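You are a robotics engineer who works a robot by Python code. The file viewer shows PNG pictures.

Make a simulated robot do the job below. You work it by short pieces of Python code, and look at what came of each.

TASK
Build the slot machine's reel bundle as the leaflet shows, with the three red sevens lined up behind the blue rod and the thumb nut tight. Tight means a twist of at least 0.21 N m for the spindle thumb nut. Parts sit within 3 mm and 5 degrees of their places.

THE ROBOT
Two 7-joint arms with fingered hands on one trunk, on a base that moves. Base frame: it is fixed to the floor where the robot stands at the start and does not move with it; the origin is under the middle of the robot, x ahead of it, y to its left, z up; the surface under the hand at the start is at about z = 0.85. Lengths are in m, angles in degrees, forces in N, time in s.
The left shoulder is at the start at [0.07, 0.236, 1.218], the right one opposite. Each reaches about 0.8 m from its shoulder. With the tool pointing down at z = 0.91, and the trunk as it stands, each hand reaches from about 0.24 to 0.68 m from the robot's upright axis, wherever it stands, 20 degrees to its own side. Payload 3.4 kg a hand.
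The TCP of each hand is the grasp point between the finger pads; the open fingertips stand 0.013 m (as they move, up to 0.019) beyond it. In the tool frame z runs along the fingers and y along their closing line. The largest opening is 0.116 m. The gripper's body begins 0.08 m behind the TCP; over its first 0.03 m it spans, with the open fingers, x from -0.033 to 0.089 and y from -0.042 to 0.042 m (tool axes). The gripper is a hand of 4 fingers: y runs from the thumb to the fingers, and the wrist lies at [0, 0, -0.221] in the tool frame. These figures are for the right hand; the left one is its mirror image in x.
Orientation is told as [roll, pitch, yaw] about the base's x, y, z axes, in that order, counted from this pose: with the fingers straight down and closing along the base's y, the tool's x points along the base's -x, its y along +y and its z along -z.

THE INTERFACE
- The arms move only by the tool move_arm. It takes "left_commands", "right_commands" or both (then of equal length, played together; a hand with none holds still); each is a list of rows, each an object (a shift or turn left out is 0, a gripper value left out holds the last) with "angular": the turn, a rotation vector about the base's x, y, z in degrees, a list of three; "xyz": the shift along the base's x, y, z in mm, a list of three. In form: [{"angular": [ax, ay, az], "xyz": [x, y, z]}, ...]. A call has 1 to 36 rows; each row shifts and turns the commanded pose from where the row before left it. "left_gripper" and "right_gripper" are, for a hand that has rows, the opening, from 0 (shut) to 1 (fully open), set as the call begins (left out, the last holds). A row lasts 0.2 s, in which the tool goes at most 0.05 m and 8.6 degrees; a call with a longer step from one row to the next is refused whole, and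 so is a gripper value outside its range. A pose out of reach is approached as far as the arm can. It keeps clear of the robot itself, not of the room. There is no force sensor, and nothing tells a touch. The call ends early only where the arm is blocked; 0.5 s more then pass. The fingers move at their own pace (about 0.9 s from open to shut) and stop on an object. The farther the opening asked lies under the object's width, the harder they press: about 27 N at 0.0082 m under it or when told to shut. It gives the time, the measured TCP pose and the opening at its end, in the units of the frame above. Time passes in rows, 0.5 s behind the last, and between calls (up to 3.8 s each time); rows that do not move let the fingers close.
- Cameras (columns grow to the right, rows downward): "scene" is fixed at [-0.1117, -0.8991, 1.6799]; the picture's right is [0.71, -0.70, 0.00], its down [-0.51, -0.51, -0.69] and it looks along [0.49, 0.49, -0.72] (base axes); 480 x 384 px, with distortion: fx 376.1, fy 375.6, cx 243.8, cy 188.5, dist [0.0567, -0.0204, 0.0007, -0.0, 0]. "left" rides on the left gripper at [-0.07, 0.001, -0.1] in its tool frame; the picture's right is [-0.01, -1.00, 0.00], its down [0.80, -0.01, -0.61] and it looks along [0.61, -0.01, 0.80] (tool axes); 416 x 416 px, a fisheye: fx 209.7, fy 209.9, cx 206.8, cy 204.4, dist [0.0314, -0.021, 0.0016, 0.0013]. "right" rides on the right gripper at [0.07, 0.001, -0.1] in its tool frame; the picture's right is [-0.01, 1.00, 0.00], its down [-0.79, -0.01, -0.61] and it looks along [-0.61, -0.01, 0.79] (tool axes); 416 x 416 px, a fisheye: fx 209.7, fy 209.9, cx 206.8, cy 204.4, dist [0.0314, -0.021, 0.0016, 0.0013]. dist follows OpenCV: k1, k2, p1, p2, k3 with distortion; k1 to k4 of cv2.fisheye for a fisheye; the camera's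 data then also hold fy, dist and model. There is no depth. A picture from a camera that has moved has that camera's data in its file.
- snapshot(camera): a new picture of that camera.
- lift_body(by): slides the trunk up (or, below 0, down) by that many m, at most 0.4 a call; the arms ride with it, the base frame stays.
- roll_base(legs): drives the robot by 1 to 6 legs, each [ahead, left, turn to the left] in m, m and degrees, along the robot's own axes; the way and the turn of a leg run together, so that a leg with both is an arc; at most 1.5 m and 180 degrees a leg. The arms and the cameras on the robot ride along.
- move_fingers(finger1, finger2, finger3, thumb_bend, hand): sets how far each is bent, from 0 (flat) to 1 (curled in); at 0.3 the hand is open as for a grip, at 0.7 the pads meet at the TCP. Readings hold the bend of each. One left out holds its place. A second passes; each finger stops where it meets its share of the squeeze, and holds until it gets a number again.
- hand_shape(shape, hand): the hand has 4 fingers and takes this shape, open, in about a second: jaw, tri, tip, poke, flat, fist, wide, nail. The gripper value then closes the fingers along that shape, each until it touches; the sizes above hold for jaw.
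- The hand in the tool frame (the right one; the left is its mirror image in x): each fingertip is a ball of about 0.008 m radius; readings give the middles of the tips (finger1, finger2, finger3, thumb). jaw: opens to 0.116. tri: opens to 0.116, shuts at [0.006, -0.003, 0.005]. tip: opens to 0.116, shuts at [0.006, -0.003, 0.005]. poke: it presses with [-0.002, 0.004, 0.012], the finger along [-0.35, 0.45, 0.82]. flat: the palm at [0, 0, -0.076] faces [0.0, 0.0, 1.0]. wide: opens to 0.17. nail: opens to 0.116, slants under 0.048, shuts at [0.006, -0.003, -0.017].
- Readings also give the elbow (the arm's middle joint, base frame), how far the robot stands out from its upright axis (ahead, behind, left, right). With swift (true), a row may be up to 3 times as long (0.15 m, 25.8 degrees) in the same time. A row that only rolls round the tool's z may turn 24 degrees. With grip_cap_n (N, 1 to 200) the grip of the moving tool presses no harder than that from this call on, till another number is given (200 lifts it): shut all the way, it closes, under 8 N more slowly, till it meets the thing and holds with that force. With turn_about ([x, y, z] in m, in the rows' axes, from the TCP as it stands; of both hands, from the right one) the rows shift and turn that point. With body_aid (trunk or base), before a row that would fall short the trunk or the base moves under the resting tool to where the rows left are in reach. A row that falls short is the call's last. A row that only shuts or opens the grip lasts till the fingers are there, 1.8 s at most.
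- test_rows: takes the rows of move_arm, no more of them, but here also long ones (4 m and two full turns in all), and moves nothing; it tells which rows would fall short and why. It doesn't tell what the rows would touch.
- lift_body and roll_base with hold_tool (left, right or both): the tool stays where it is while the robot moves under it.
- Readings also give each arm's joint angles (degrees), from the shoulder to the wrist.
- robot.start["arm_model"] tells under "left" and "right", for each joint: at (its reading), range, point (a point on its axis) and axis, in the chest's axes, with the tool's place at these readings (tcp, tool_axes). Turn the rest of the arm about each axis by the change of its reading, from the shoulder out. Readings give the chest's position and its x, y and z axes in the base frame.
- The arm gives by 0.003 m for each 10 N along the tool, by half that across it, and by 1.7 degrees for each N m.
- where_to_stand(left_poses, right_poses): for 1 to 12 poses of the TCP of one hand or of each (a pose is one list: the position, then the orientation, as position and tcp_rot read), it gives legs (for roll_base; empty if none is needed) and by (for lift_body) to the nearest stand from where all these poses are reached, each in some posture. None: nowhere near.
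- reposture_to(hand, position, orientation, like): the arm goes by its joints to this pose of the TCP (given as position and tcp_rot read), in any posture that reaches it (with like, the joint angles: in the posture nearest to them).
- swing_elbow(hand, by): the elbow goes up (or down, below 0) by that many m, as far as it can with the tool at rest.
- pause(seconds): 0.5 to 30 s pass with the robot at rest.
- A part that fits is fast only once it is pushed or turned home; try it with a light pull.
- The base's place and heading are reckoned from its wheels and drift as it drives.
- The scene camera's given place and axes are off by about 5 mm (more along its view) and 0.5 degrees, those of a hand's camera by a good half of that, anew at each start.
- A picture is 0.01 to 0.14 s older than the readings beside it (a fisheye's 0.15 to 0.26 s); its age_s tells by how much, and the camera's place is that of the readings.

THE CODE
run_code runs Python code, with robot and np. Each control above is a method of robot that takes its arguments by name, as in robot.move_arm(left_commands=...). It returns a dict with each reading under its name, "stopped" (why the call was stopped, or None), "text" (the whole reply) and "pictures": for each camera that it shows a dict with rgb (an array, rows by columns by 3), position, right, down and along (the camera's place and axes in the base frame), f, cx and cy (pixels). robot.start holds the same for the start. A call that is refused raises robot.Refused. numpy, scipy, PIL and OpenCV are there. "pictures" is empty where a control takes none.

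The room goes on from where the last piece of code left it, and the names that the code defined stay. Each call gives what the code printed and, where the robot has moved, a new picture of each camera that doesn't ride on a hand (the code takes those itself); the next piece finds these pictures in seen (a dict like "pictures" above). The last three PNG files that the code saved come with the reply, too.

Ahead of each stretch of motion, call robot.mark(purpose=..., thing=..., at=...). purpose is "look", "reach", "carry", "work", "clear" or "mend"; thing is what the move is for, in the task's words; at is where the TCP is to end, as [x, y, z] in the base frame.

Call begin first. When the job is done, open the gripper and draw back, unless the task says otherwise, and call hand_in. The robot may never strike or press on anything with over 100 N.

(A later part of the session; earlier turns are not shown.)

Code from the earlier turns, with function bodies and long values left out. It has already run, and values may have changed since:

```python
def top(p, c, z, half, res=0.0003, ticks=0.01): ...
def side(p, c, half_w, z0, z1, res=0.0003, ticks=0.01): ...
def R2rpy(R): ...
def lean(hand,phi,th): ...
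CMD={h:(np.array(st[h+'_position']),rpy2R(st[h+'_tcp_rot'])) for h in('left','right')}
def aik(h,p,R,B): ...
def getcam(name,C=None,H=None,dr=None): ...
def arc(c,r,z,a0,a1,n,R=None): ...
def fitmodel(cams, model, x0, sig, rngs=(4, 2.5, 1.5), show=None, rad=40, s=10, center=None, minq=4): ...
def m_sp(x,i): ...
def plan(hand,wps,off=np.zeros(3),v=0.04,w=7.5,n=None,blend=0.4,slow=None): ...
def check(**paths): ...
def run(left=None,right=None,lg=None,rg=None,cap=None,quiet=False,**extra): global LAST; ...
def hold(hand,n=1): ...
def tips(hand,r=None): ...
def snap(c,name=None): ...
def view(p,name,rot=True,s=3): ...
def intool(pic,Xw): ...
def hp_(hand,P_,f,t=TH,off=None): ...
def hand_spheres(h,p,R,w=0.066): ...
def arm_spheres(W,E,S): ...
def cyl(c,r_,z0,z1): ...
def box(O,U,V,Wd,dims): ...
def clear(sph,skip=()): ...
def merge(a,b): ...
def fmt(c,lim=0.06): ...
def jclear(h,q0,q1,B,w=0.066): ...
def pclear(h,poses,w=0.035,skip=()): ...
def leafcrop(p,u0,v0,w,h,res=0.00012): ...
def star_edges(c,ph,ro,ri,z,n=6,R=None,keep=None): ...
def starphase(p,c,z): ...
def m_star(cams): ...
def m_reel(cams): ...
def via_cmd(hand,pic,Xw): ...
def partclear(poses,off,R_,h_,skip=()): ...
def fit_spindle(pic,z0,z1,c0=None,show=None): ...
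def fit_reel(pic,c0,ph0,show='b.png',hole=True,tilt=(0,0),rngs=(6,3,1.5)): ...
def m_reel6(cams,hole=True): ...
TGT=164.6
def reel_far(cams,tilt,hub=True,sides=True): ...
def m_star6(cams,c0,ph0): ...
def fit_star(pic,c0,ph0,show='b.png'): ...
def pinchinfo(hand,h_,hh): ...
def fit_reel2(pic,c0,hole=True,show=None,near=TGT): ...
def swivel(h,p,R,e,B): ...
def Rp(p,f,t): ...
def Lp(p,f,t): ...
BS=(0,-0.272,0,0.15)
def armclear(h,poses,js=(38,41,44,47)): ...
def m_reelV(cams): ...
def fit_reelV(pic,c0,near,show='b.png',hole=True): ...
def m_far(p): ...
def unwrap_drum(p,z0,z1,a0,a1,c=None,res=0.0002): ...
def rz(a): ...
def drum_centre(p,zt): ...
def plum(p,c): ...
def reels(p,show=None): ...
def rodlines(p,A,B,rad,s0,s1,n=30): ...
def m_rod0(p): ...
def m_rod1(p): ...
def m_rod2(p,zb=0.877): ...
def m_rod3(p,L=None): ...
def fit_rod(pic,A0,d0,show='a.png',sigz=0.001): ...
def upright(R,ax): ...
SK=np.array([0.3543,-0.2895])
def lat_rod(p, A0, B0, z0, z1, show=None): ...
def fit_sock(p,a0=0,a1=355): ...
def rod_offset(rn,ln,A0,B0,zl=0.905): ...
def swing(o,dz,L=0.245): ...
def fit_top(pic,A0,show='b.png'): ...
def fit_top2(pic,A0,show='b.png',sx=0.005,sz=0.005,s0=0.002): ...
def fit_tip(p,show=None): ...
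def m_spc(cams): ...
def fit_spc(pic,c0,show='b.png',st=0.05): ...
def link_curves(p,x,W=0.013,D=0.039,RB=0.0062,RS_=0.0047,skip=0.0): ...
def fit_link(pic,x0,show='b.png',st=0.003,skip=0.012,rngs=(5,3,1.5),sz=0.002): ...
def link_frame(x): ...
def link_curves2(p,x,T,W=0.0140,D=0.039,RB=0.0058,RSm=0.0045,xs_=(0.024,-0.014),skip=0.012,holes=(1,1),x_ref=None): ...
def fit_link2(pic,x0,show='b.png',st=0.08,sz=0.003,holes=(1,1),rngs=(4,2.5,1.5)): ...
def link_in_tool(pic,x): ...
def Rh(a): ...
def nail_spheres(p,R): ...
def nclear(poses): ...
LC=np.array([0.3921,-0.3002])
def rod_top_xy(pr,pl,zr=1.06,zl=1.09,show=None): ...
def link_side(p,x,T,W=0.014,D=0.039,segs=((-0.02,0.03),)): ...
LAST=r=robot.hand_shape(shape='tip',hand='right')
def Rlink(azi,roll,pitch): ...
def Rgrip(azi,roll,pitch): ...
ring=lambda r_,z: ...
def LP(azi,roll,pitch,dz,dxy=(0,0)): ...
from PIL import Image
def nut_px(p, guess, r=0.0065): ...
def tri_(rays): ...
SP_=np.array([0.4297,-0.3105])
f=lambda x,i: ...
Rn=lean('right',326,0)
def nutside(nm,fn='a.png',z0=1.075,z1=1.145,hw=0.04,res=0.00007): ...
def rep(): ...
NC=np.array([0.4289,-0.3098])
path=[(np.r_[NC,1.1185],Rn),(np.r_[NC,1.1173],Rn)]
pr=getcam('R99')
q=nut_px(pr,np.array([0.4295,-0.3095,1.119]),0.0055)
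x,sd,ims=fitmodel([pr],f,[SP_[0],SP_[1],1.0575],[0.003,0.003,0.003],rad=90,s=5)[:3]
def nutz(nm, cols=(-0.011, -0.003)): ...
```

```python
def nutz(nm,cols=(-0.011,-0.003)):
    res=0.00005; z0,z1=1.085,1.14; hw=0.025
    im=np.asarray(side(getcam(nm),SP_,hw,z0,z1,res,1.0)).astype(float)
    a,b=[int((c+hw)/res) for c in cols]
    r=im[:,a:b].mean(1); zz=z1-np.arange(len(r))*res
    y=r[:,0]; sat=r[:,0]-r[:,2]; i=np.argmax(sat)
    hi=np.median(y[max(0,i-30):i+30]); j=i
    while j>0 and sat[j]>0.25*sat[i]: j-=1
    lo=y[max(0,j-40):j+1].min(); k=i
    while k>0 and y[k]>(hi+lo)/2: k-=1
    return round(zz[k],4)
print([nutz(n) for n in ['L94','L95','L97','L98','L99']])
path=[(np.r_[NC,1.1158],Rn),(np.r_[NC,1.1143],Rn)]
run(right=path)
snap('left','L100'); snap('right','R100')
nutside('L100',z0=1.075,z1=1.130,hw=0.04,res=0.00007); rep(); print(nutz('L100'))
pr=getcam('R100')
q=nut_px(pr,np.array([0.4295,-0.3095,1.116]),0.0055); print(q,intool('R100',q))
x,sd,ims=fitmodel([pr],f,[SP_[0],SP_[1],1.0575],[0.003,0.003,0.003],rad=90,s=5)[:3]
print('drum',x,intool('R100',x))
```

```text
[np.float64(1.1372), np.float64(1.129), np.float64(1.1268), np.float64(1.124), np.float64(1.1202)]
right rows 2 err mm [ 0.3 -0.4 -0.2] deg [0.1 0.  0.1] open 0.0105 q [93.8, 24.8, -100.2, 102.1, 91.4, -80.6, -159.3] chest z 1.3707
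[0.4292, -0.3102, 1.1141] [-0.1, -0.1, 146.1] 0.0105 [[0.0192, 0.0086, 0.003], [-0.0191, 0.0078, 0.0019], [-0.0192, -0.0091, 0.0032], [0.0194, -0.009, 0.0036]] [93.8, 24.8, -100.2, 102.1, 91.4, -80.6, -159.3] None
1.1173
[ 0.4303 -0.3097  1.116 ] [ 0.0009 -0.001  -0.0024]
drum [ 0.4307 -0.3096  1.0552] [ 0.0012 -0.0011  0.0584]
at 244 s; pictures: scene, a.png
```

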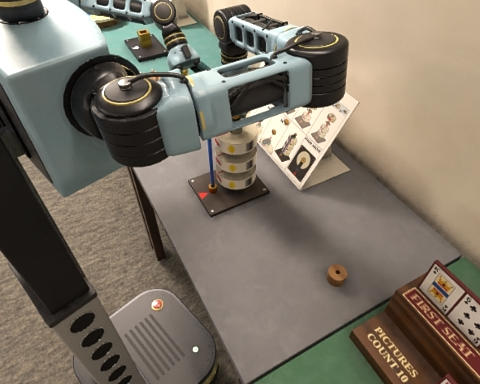

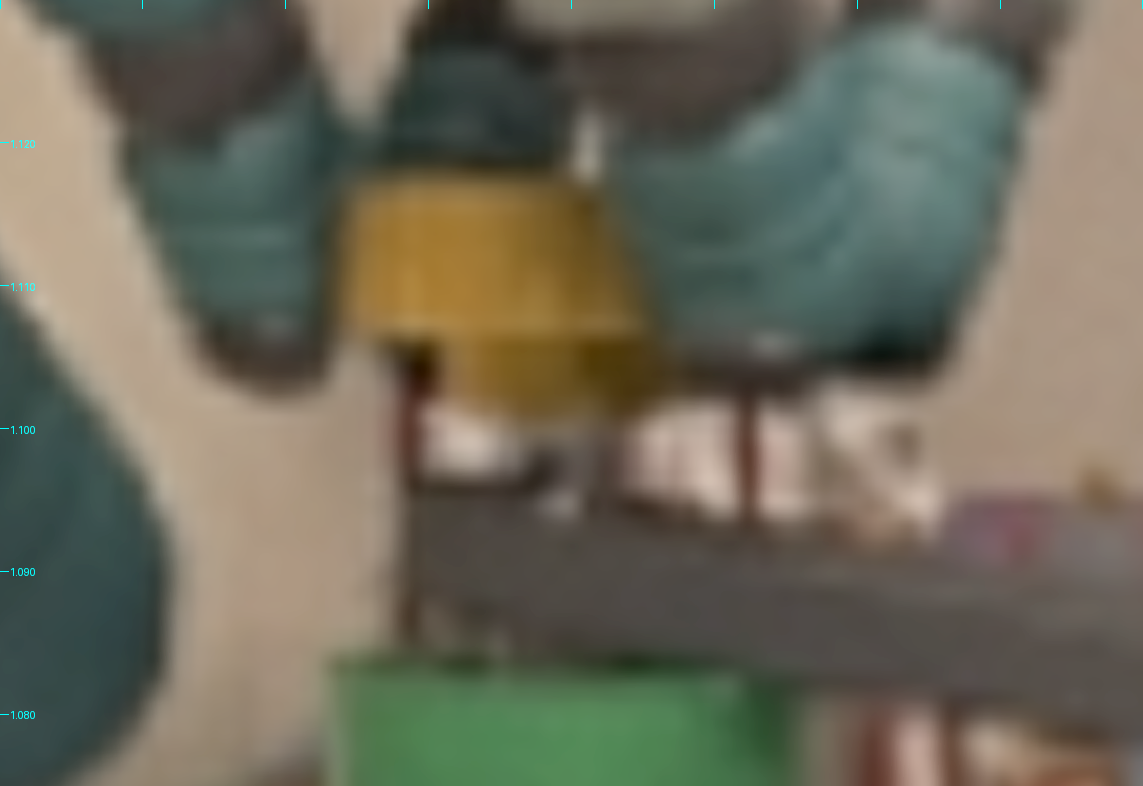

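```python
path=[(np.r_[NC,1.1128],Rn),(np.r_[NC,1.1113],Rn)]
run(right=path)
snap('left','L101'); snap('right','R101')
nutside('L101',z0=1.075,z1=1.130,hw=0.04,res=0.00007); rep(); print(nutz('L101'))
pr=getcam('R101')
q=nut_px(pr,np.array([0.4295,-0.3095,1.113]),0.0055); print(q,intool('R101',q))
x,sd,ims=fitmodel([pr],f,[SP_[0],SP_[1],1.0575],[0.003,0.003,0.003],rad=90,s=5)[:3]
print('drum',x,intool('R101',x))
```

```text
right rows 2 err mm [0.1 0.1 0.7] deg [ 0.1 -0.2  0.1] open 0.0104 q [93.6, 24.8, -100.3, 102.0, 91.1, -80.5, -159.4] chest z 1.3709
[0.429, -0.3097, 1.112] [-0.2, 0.1, 146.1] 0.0104 [[0.0192, 0.0086, 0.003], [-0.0186, 0.0069, 0.0016], [-0.0192, -0.0091, 0.0032], [0.0194, -0.009, 0.0036]] [93.6, 24.8, -100.3, 102.0, 91.1, -80.5, -159.4] None
1.1154
[ 0.4294 -0.3088  1.113 ] [-0.0002 -0.0011 -0.0019]
drum [ 0.4302 -0.3092  1.0544] [ 0.0006 -0.0011  0.0567]
at 245 s; pictures: scene, a.png
```

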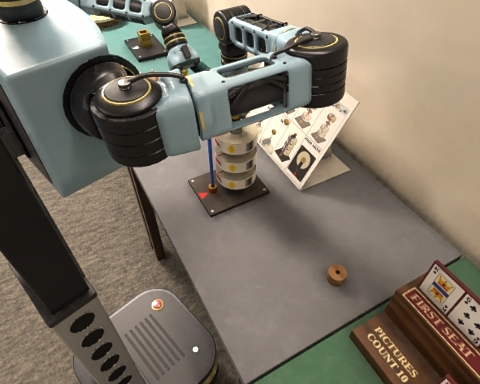

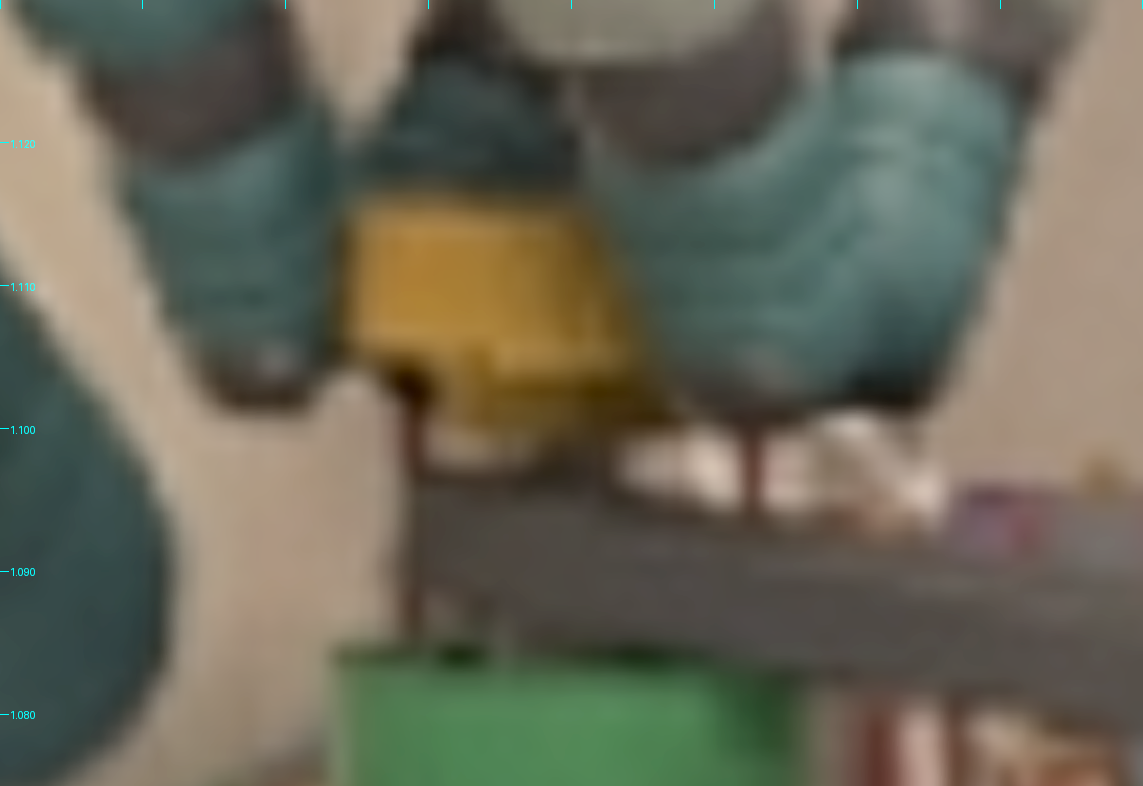

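```python
offN=np.array([0.0004,-0.0010,0.0])
AX=(np.r_[NC,0]+Rn@offN)[:2]; print(AX)
def NP(phi,z,off=None):
    R_n=lean('right',phi,0); o=offN if off is None else off
    return (np.r_[AX,z]-R_n@o*np.array([1,1,0]),R_n)
phis=[320,308]+list(np.linspace(290,20,16))+[8,3]
z0=1.1113
path=[NP(f_,z0-0.0014*(326-f_)/323) for f_ in phis]
print(check(right=path))
robot.mark(purpose='work',thing='thumb nut',at=[0.4297,-0.3093,1.106])
try:
    run(right=path)
    snap('left','L102'); snap('right','R102')
    nutside('L102',z0=1.075,z1=1.130,hw=0.04,res=0.00007); rep(); print(nutz('L102'))
    view(getcam('R102'),'b.png')
except robot.Refused as e:
    print('refused',e)
```

```text
[ 0.4298 -0.3092]
every row is in reach
right rows 20 err mm [-1.2 -1.3  2.2] deg [ 0.3 -0.1 -0.2] open 0.0094 q [99.0, 23.6, -106.7, 101.8, 95.6, -75.3, 163.3] chest z 1.3728
[0.4282, -0.3115, 1.1121] [-0.3, 0.1, -177.2] 0.0094 [[0.0192, 0.0086, 0.003], [-0.0186, 0.008, 0.0031], [-0.0192, -0.0091, 0.0032], [0.0196, -0.0087, 0.0033]] [99.0, 23.6, -106.7, 101.8, 95.6, -75.3, 163.3] None
1.1079
at 250 s; pictures: scene, a.png, b.png
```

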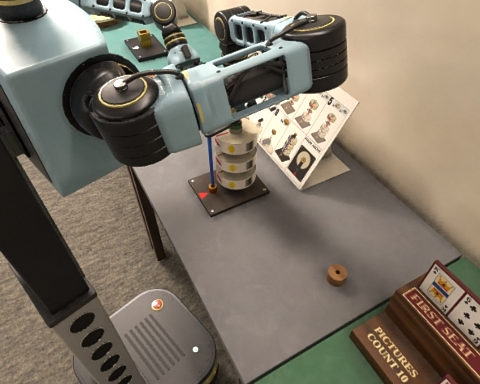

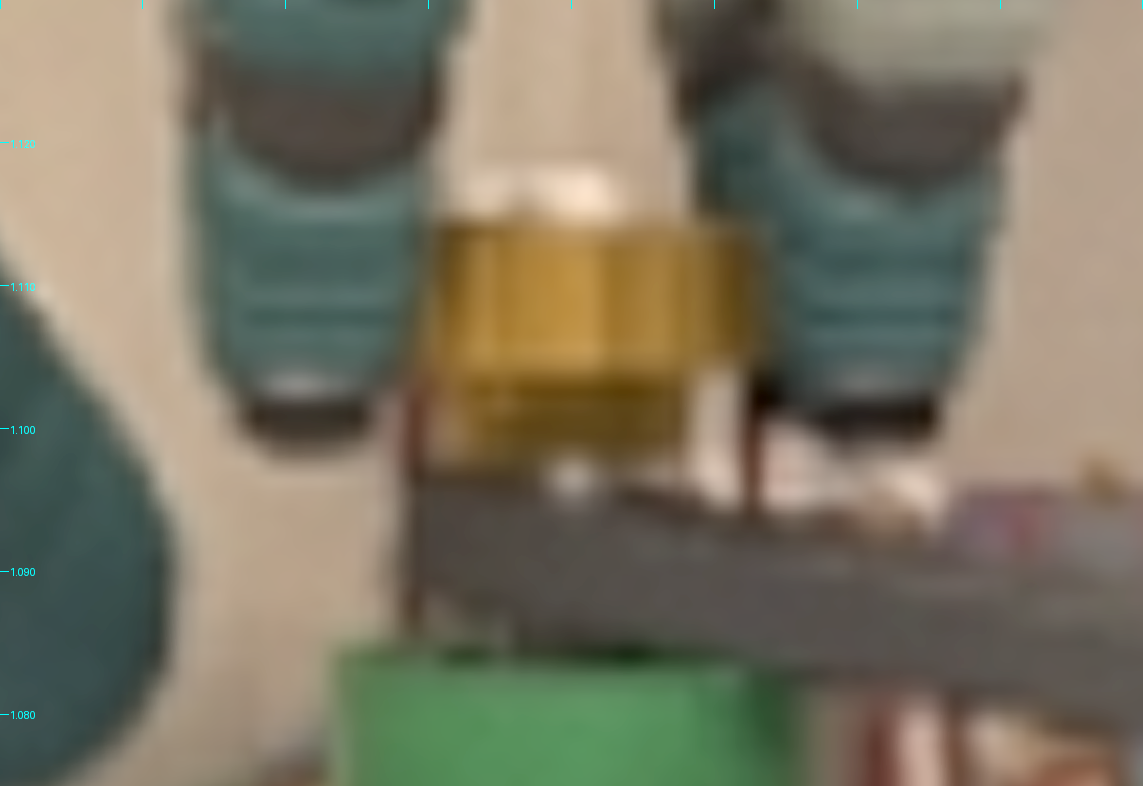

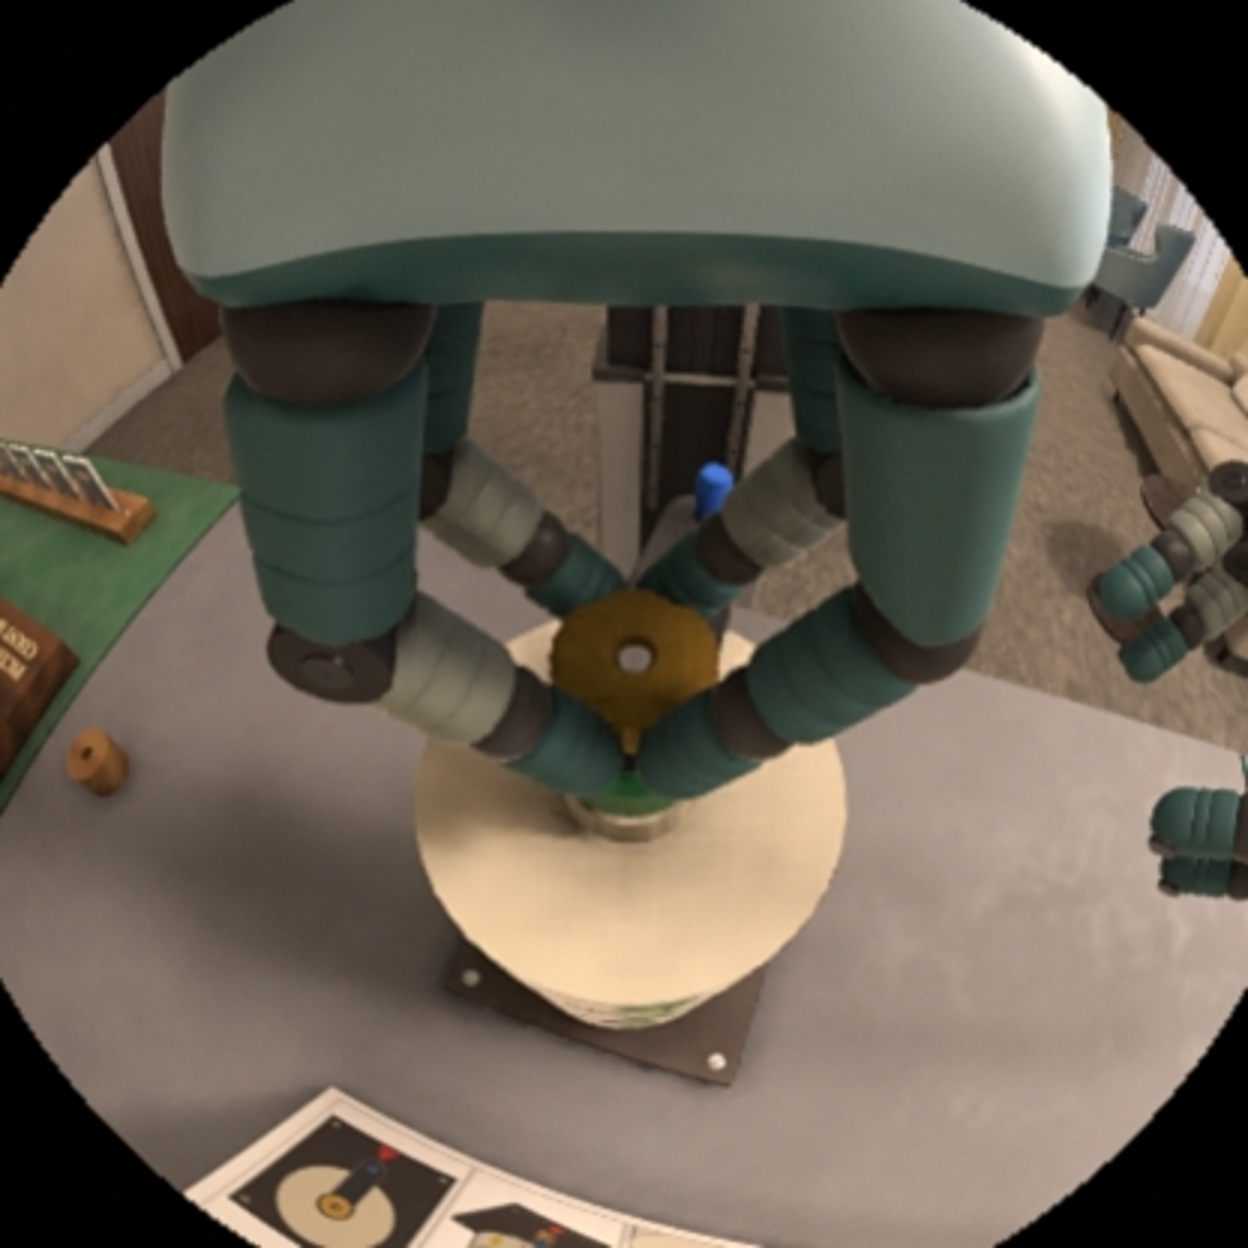

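```python
AX=np.array([0.4297,-0.3096]); offN=np.array([0.0002,-0.0006,0])
def unwind(phi0,zg,phi1=326,up=0.002):
    zc=CMD['right'][0][2]; zu=zg+up
    p_=[NP(phi0,zc+(zu-zc)*0.4),NP(phi0,zc+(zu-zc)*0.8)]
    n=int(np.ceil((phi1-phi0-24)/23.5))
    ph=list(np.linspace(phi0+12,phi1-12,n+1))+[phi1]
    for i,f_ in enumerate(ph):
        k=len(ph)-1-i
        p_.append(NP(f_,zg+up*min(1,k/3)))
    return p_
path=unwind(3,1.1130)
print(len(path),check(right=path))
try:
    run(right=path,rg=0.30,cap=200)
    snap('left','L103'); snap('right','R103')
    nutside('L103',z0=1.075,z1=1.130,hw=0.04,res=0.00007); rep()
    view(getcam('R103'),'b.png')
    pr=getcam('R103')
    x,sd,ims=fitmodel([pr],f,[SP_[0],SP_[1],1.0575],[0.003,0.003,0.003],rad=90,s=5)[:3]
    print('drum',x,intool('R103',x))
except robot.Refused as e:
    print('refused',e)
```

```text
17 every row is in reach
right rows 17 err mm [-0.7 -2.2 -1.6] deg [-0.1  0.3  0.2] open 0.0355 q [94.3, 24.5, -100.7, 101.5, 92.1, -80.5, -159.9] chest z 1.3686
[0.4285, -0.3122, 1.1114] [0.2, -0.2, 146.2] 0.0355 [[0.0196, 0.0264, 0.0051], [-0.0189, 0.0258, 0.0039], [-0.0189, -0.0259, 0.0053], [0.0186, -0.0256, 0.0048]] [94.3, 24.5, -100.7, 101.5, 92.1, -80.5, -159.9] None
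drum [ 0.4296 -0.31    1.056 ] [ 0.0003 -0.0011  0.0559]
at 254 s; pictures: scene, a.png, b.png
```

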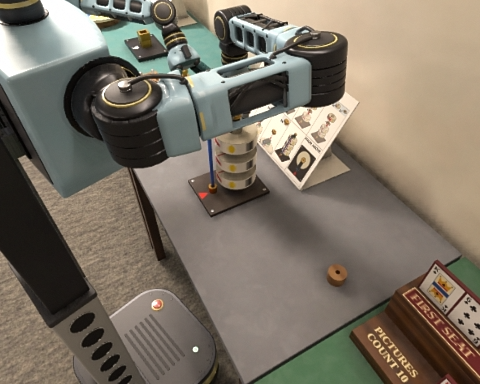

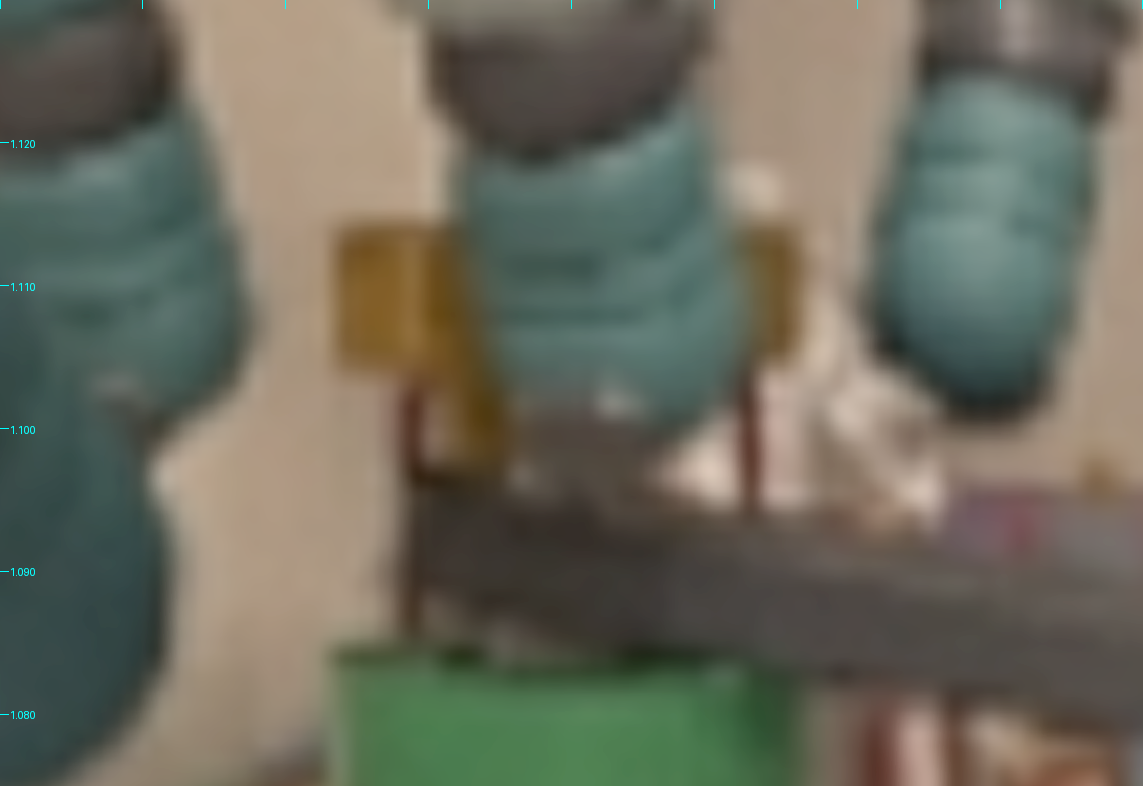

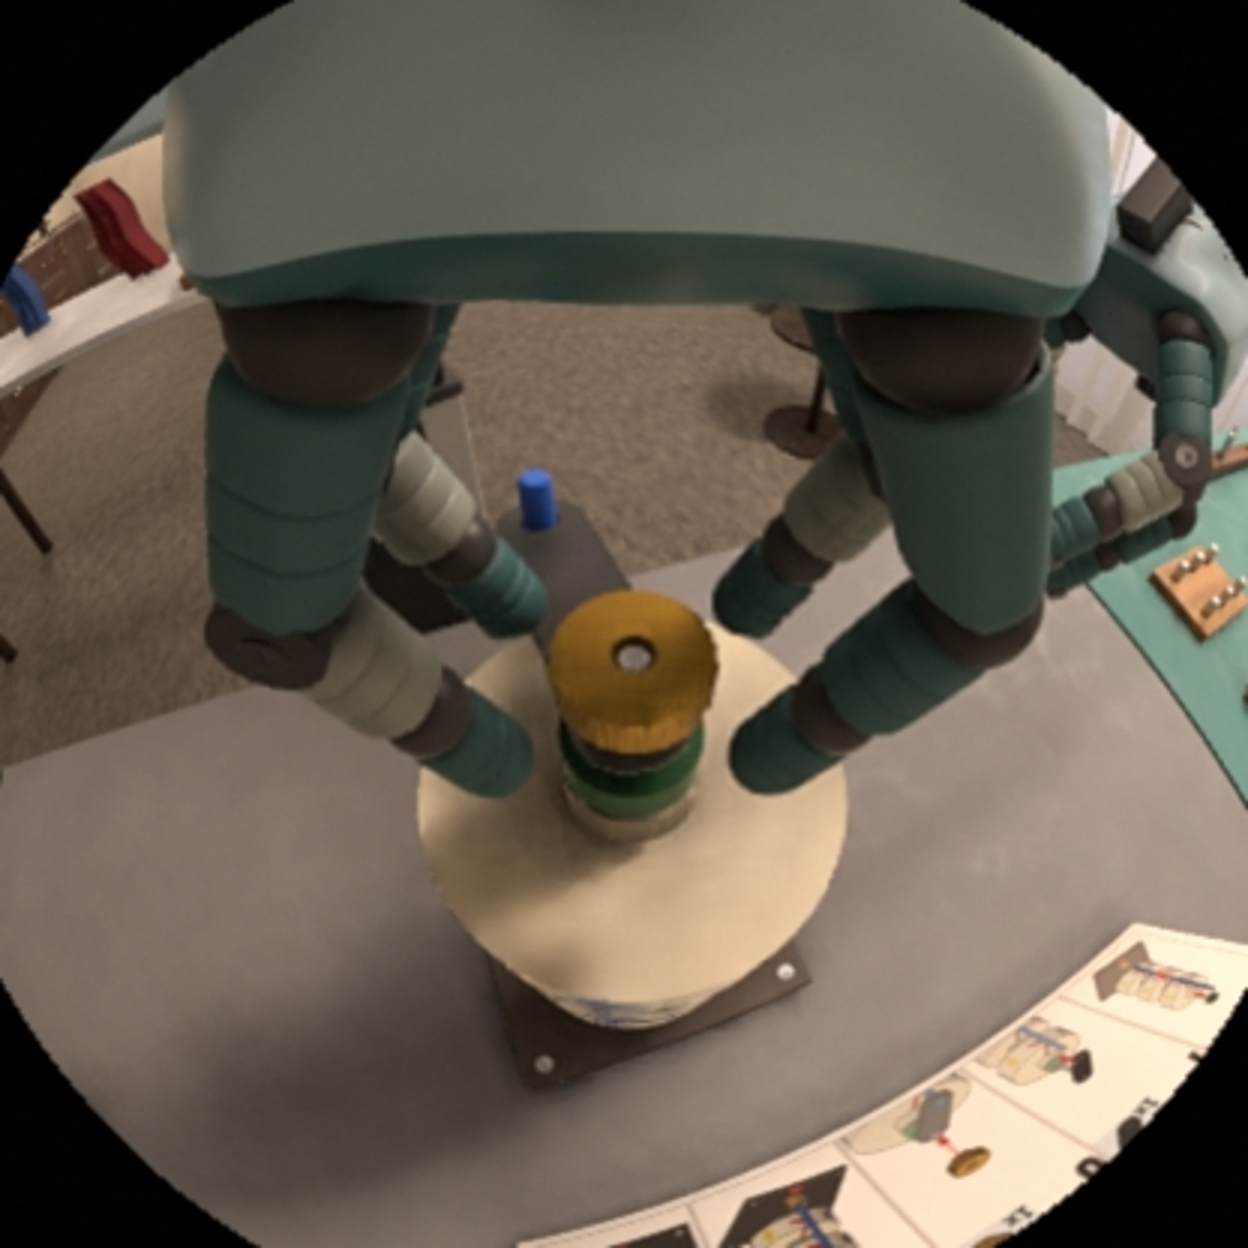

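```python
def stroke(z0,dz=0.0012,phi0=326,phi1=3,step=21):
    n=int(np.ceil((phi0-phi1-20)/step))
    ph=list(np.linspace(phi0-10,phi1+10,n+1))+[phi1]
    return [NP(f_,z0-dz*(phi0-f_)/323) for f_ in ph]
def linkside(nm,fn='a.png'):
    im=np.asarray(side(getcam(nm),LC,0.065,1.062,1.125,0.0001)).astype(float)
    Image.fromarray(np.clip((im/255)**0.8*275,0,255).astype('uint8')).save(fn)
t0=LAST['clock']
path=hold('right',1)+stroke(1.1130)
print(len(path),check(right=path))
run(right=path,rg=0.06,cap=16)
print(LAST['clock']-t0)
snap('left','L104'); snap('right','R104')
linkside('L104'); rep()
view(getcam('R104'),'b.png')
pr=getcam('R104')
f=lambda x,i:[arc([x[0],x[1],x[2]],0.0591,0,-75,75,40)]
x,sd,ims=fitmodel([pr],f,[SP_[0],SP_[1],1.0575],[0.003,0.003,0.003],rad=90,s=5)[:3]
print('drum',x,intool('R104',x)); print(reels(getcam('L104')))
```

```text
18 every row is in reach
right rows 18 err mm [-0.7  0.6 -2.2] deg [-0.3 -0.1 -0. ] open 0.011 q [99.0, 23.4, -106.0, 101.6, 95.6, -76.4, 163.1] chest z 1.368
4.800000000000011
[0.4288, -0.3096, 1.1096] [0.3, 0.1, -177.0] 0.011 [[0.0191, 0.0082, 0.0035], [-0.0194, 0.0075, 0.0021], [-0.0191, -0.009, 0.0026], [0.019, -0.0089, 0.0038]] [99.0, 23.4, -106.0, 101.6, 95.6, -76.4, 163.1] None
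drum [ 0.4298 -0.3095  1.0568] [ 0.0005 -0.001   0.0538]
[ 0.4294 -0.3136  0.9238] plum 113.3
[ 0.4296 -0.3142  0.9904] plum 116.4
[ 0.4301 -0.3157  1.0559] plum 115.1
[np.float64(113.27913123212639), np.float64(116.38059928506425), np.float64(115.10714113555939)]
at 259 s; pictures: scene, a.png, b.png
```

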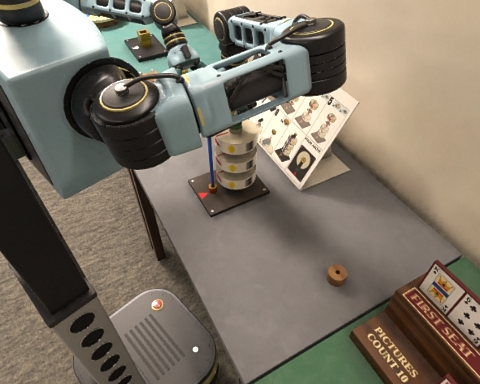

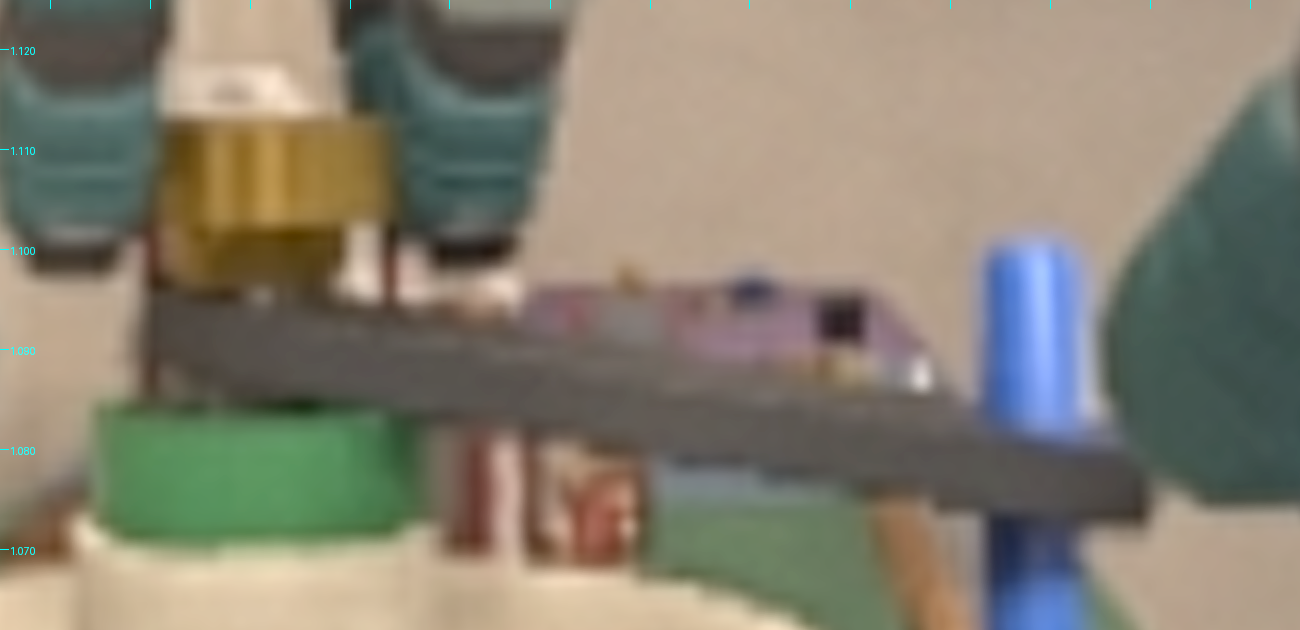

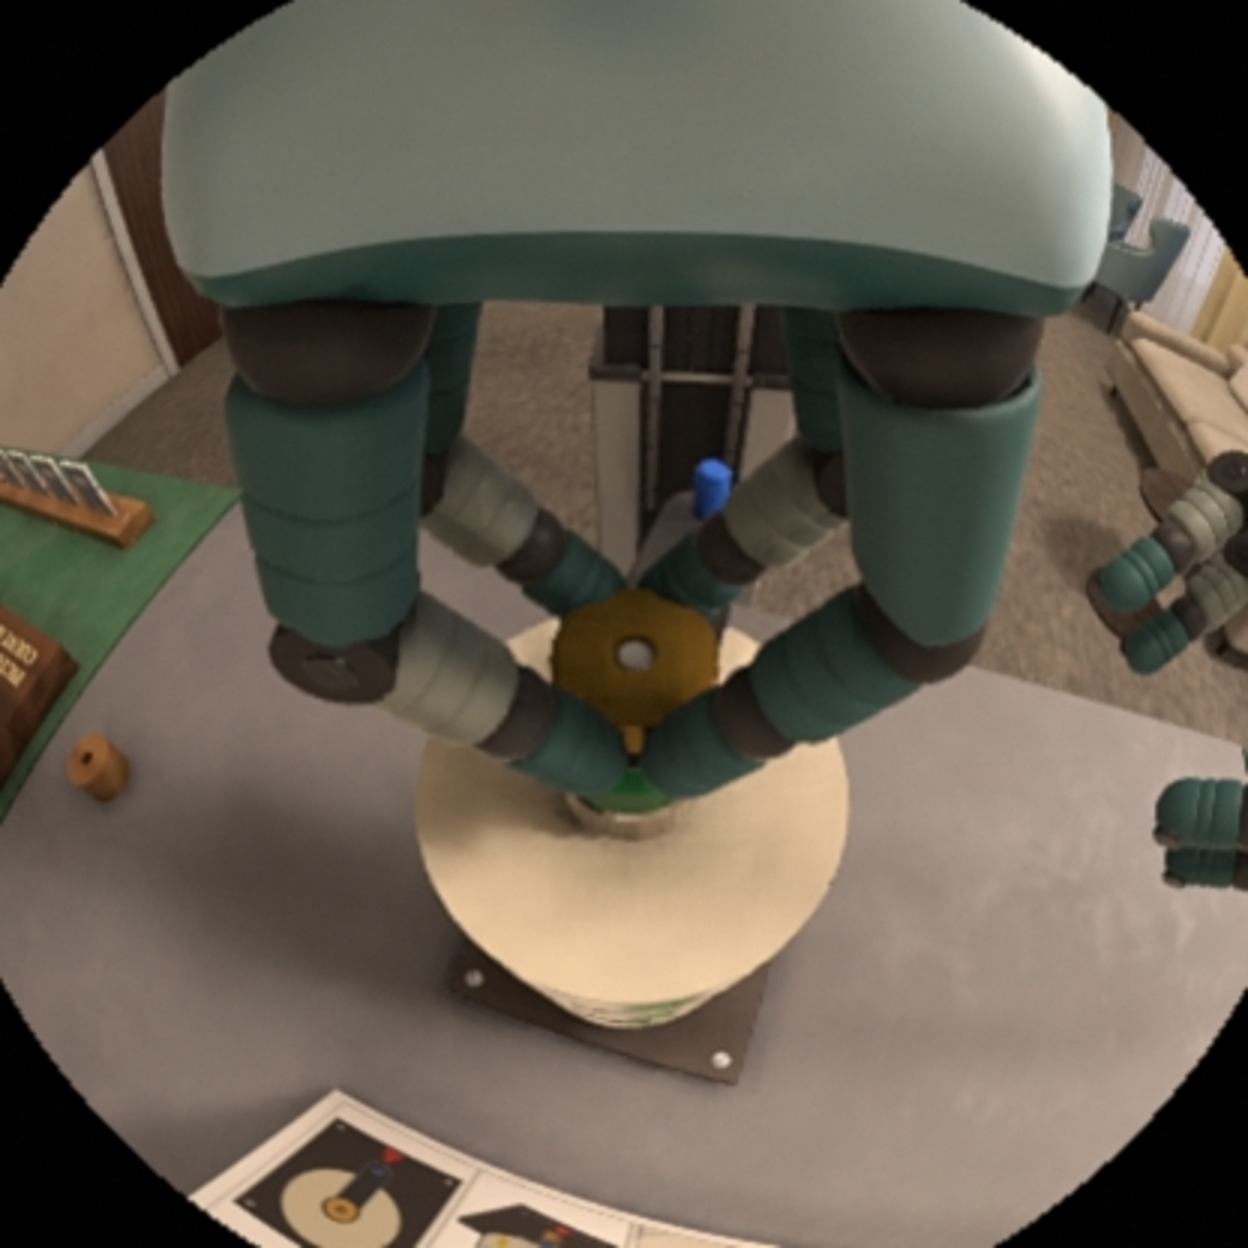

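```python
path=unwind(3,1.1120)
run(right=path,rg=0.30,cap=200)
path=hold('right',1)+stroke(1.1120,0.0013)
run(right=path,rg=0.06,cap=16)
snap('left','L105'); snap('right','R105')
linkside('L105'); rep()
view(getcam('R105'),'b.png')
pr=getcam('R105')
x,sd,ims=fitmodel([pr],f,[SP_[0],SP_[1],1.0575],[0.003,0.003,0.003],rad=90,s=5)[:3]
print('drum',x,intool('R105',x)); print(reels(getcam('L105')))
```

```text
right rows 17 err mm [-0.2  0.7 -2. ] deg [-0.1  0.2  0.3] open 0.0349 q [93.8, 24.5, -100.7, 101.4, 91.6, -80.4, -159.9] chest z 1.37
right rows 18 err mm [ 0.6  0.4 -1.6] deg [-0.1  0.2  0.1] open 0.0089 q [98.5, 23.6, -105.9, 101.5, 95.3, -76.2, 162.8] chest z 1.3696
[0.4301, -0.3098, 1.1091] [0.1, -0.2, -176.9] 0.0089 [[0.0194, 0.0102, 0.0037], [-0.0199, 0.0102, 0.0041], [-0.0186, -0.011, 0.0035], [0.0196, -0.0107, 0.0045]] [98.5, 23.6, -105.9, 101.5, 95.3, -76.2, 162.8] None
drum [ 0.4299 -0.3096  1.0565] [ 0.0004 -0.0003  0.0531]
[ 0.4294 -0.3136  0.9241] plum 113.3
[ 0.4296 -0.3143  0.9904] plum 116.3
[ 0.4305 -0.3154  1.0559] plum 115.4
[np.float64(113.30171839427926), np.float64(116.2892037542734), np.float64(115.40615564386572)]
at 268 s; pictures: scene, a.png, b.png
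```

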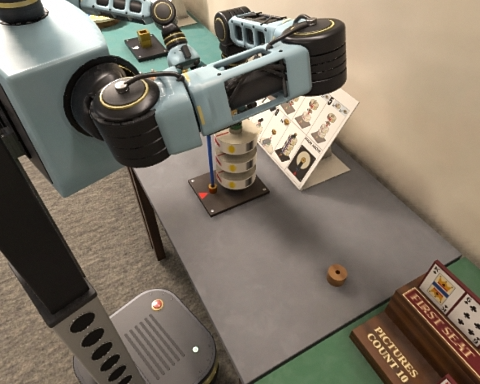

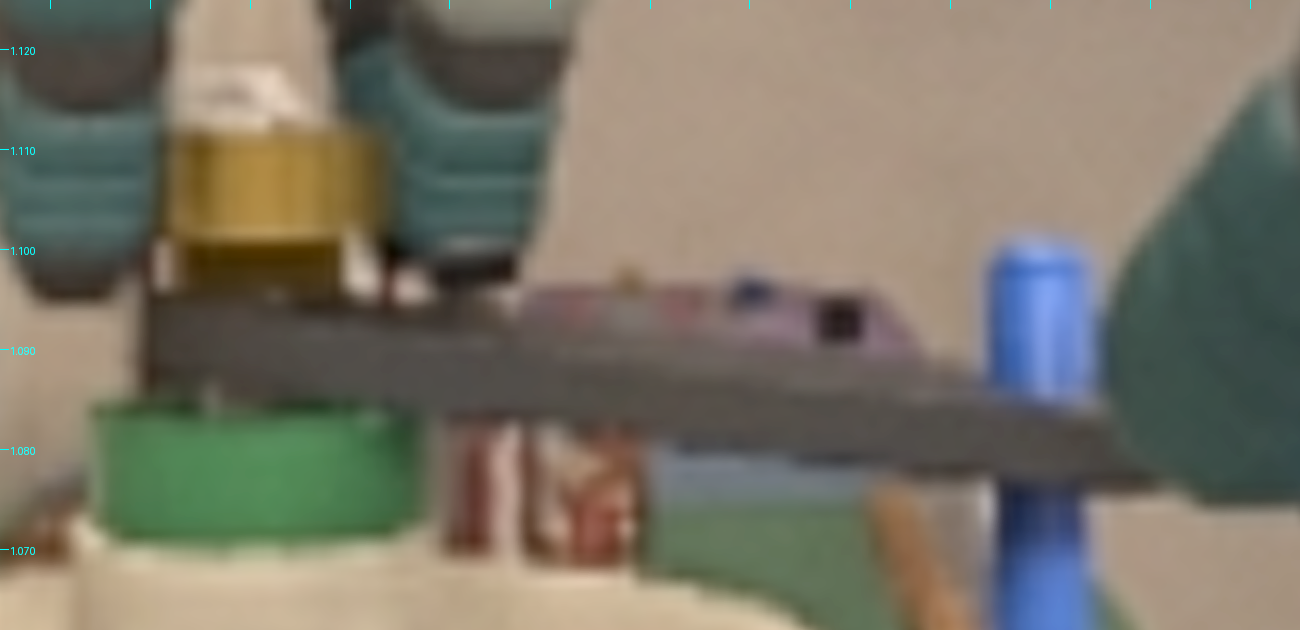

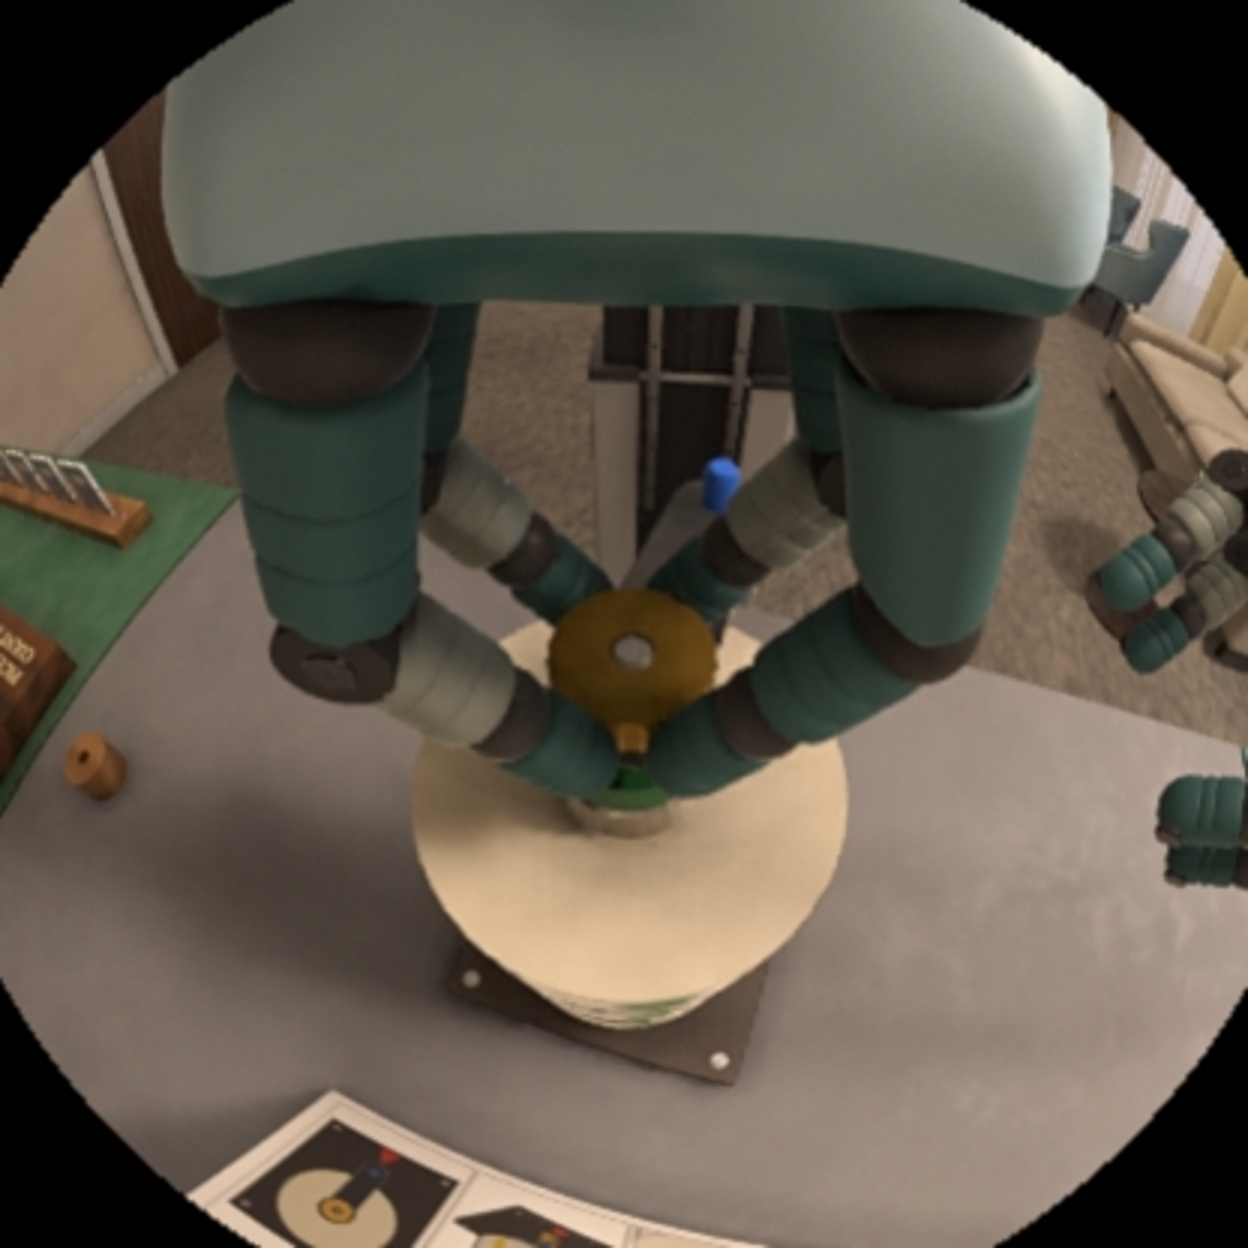

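```python
ims=[]
for nm in ['R103','R104','R105']:
    p=getcam(nm); im=top(p,SK[:2],1.099,0.025,0.0001); ims.append(im)
    a=np.asarray(im).astype(float)
W=sum(i.width for i in ims); o=Image.new('RGB',(W,ims[0].height)); x_=0
for i in ims: o.paste(i,(x_,0)); x_+=i.width
o.save('a.png')
print(CMD['left'][0],R2rpy(CMD['left'][1]))
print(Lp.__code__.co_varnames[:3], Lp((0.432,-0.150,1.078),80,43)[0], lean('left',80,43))
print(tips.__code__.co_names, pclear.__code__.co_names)
```

```text
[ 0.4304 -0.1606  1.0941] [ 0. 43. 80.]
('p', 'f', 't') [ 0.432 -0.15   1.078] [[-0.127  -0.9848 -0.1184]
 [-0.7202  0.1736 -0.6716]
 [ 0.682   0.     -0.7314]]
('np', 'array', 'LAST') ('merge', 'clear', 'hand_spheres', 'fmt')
at 268 s; pictures: a.png
```

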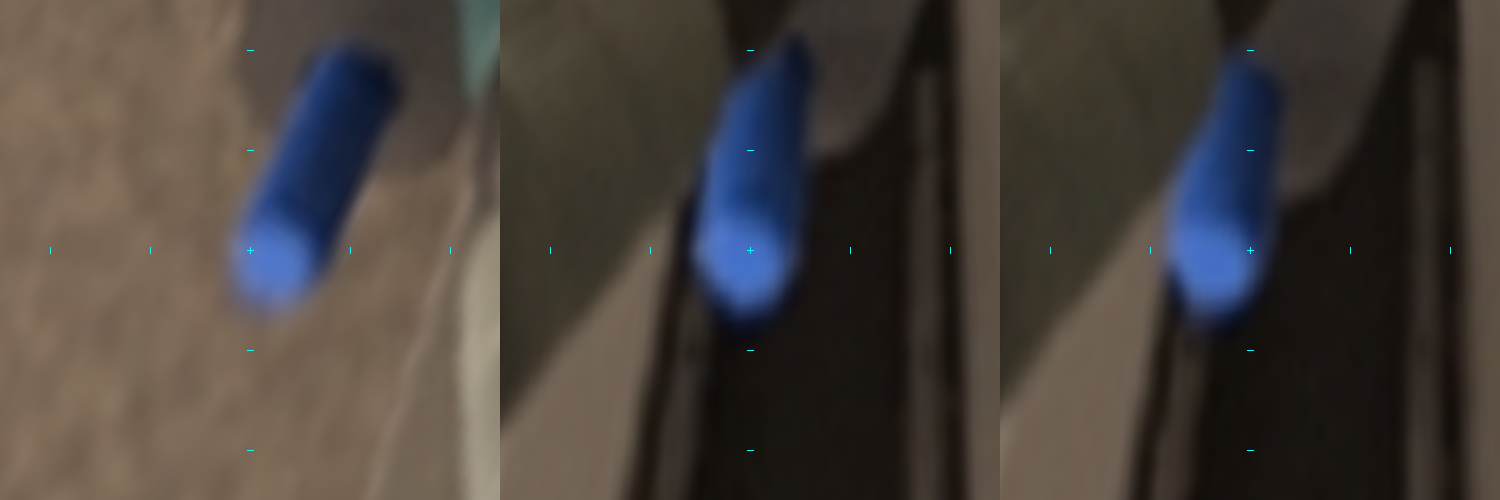

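```python
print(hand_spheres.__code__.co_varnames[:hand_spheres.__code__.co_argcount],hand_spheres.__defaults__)
hs=hand_spheres('right',np.zeros(3),np.eye(3),0.026)
print(type(hs),len(hs))
for s_ in (hs if isinstance(hs,list) else zip(*hs)): print(s_)
```

```text
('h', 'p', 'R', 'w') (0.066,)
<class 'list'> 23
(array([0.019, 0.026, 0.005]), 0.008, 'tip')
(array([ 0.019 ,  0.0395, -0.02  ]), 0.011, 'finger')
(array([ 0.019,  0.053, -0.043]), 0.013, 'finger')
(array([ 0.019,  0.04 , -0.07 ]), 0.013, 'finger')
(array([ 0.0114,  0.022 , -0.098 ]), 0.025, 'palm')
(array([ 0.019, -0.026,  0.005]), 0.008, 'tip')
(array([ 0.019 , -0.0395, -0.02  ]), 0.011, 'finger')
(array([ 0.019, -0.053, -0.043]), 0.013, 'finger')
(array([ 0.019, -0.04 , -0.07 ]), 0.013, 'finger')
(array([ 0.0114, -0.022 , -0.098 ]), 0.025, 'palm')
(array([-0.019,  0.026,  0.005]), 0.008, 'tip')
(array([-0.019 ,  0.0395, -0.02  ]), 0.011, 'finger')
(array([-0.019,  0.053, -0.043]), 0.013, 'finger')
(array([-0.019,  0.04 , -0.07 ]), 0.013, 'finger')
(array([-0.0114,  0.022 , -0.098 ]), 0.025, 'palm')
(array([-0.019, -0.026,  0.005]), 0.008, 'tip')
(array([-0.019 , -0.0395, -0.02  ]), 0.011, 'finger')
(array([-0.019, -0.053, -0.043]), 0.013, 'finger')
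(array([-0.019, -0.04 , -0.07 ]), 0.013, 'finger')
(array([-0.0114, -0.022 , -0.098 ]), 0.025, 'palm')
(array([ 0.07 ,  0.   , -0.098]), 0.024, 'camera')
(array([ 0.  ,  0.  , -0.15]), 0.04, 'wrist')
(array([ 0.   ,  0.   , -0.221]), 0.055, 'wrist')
at 268 s; pictures: none, as the robot has not moved
```

```python
uL=np.array([np.cos(np.radians(TGT)),np.sin(np.radians(TGT)),0]); nL=np.array([uL[1],-uL[0],0]); print(uL,nL)
SP3=np.r_[AX,0]
RS=[(np.hypot(c[0],c[1]),1.108-c[2],r) for c,r,_ in hand_spheres('right',np.zeros(3),np.eye(3),0.027)]
def dens(h,p,R,w):
    hs=hand_spheres(h,p,R,w); out=list(hs)
    for k in range(4):
        for j in range(4):
            a,b=hs[5*k+j],hs[5*k+j+1]; out.append(((a[0]+b[0])/2,min(a[1],b[1]),a[2]+'-mid'))
    return out
RS=[(np.hypot(c[0],c[1]),1.108-c[2],r) for c,r,_ in dens('right',np.zeros(3),np.eye(3),0.027)]
def lr_clear(p,R,w=0.008):
    m=(9,'')
    for c,r,nm in dens('left',p,R,w):
        rho=np.hypot(*(c[:2]-AX))
        for a,z,rr in RS:
            d=np.hypot(rho-a,c[2]-z)-r-rr
            if d<m[0]: m=(d,nm)
    return round(m[0]*1000),m[1]
def brace(phi,th,s=0.074,n=0.0222,z=1.0865,row=0.019):
    R=lean('left',phi,th)
    b=[R@np.array([row,y,0.004]) for y in (0.008,-0.008)]
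    b=max(b,key=lambda v:v@uL)
    return SP3+uL*s+nL*n+[0,0,z]-b,R
for phi in (75,85,95,105):
    for th in (43,52,60):
        p_,R_l=brace(phi,th)
        m=aik('left',p_,R_l,BS) if False else None
        print(phi,th,np.round(p_,3),lr_clear(p_,R_l),pclear('left',[(p_,R_l)],w=0.008), check(left=plan('left',[(p_,R_l)])) )
```

```text
[-0.9641  0.2656  0.    ] [0.2656 0.9641 0.    ]
75 43 [ 0.376 -0.255  1.076] (-10, 'finger') rod 9 (tip), stack 10 (tip), hub 29 (finger), spindle 37 (finger) every row is in reach
75 52 [ 0.376 -0.256  1.074] (-3, 'finger') stack 7 (tip), rod 9 (tip), hub 30 (finger), spindle 39 (finger) every row is in reach
75 60 [ 0.375 -0.258  1.072] (3, 'finger') stack 4 (tip), rod 9 (tip), hub 30 (finger), spindle 41 (finger) every row is in reach
85 43 [ 0.374 -0.253  1.076] (0, 'finger') rod 9 (tip), stack 15 (tip), hub 36 (finger), spindle 44 (finger) every row is in reach
85 52 [ 0.374 -0.254  1.074] (7, 'finger') rod 9 (tip), stack 12 (tip), hub 37 (finger), spindle 47 (finger) every row is in reach
85 60 [ 0.373 -0.256  1.072] (11, 'finger') stack 8 (tip), rod 9 (tip), hub 37 (tip), spindle 48 (finger) every row is in reach
95 43 [ 0.371 -0.251  1.076] (10, 'finger-mid') rod 9 (tip), stack 20 (tip), hub 39 (tip), spindle 52 (tip) every row is in reach
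95 52 [ 0.371 -0.253  1.074] (15, 'finger') rod 9 (tip), stack 16 (tip), hub 39 (tip), spindle 52 (tip) every row is in reach
95 60 [ 0.371 -0.255  1.072] (18, 'finger') rod 9 (tip), stack 13 (tip), hub 38 (tip), spindle 51 (tip) every row is in reach
105 43 [ 0.368 -0.25   1.076] (16, 'finger') rod 9 (tip), stack 21 (tip), hub 41 (tip), spindle 54 (tip) every row is in reach
105 52 [ 0.368 -0.252  1.074] (20, 'finger') rod 9 (tip), stack 21 (tip), hub 41 (tip), spindle 54 (tip) every row is in reach
105 60 [ 0.369 -0.254  1.072] (22, 'tip') rod 9 (tip), stack 17 (tip), hub 41 (tip), spindle 54 (tip) every row is in reach
at 268 s; pictures: scene
```

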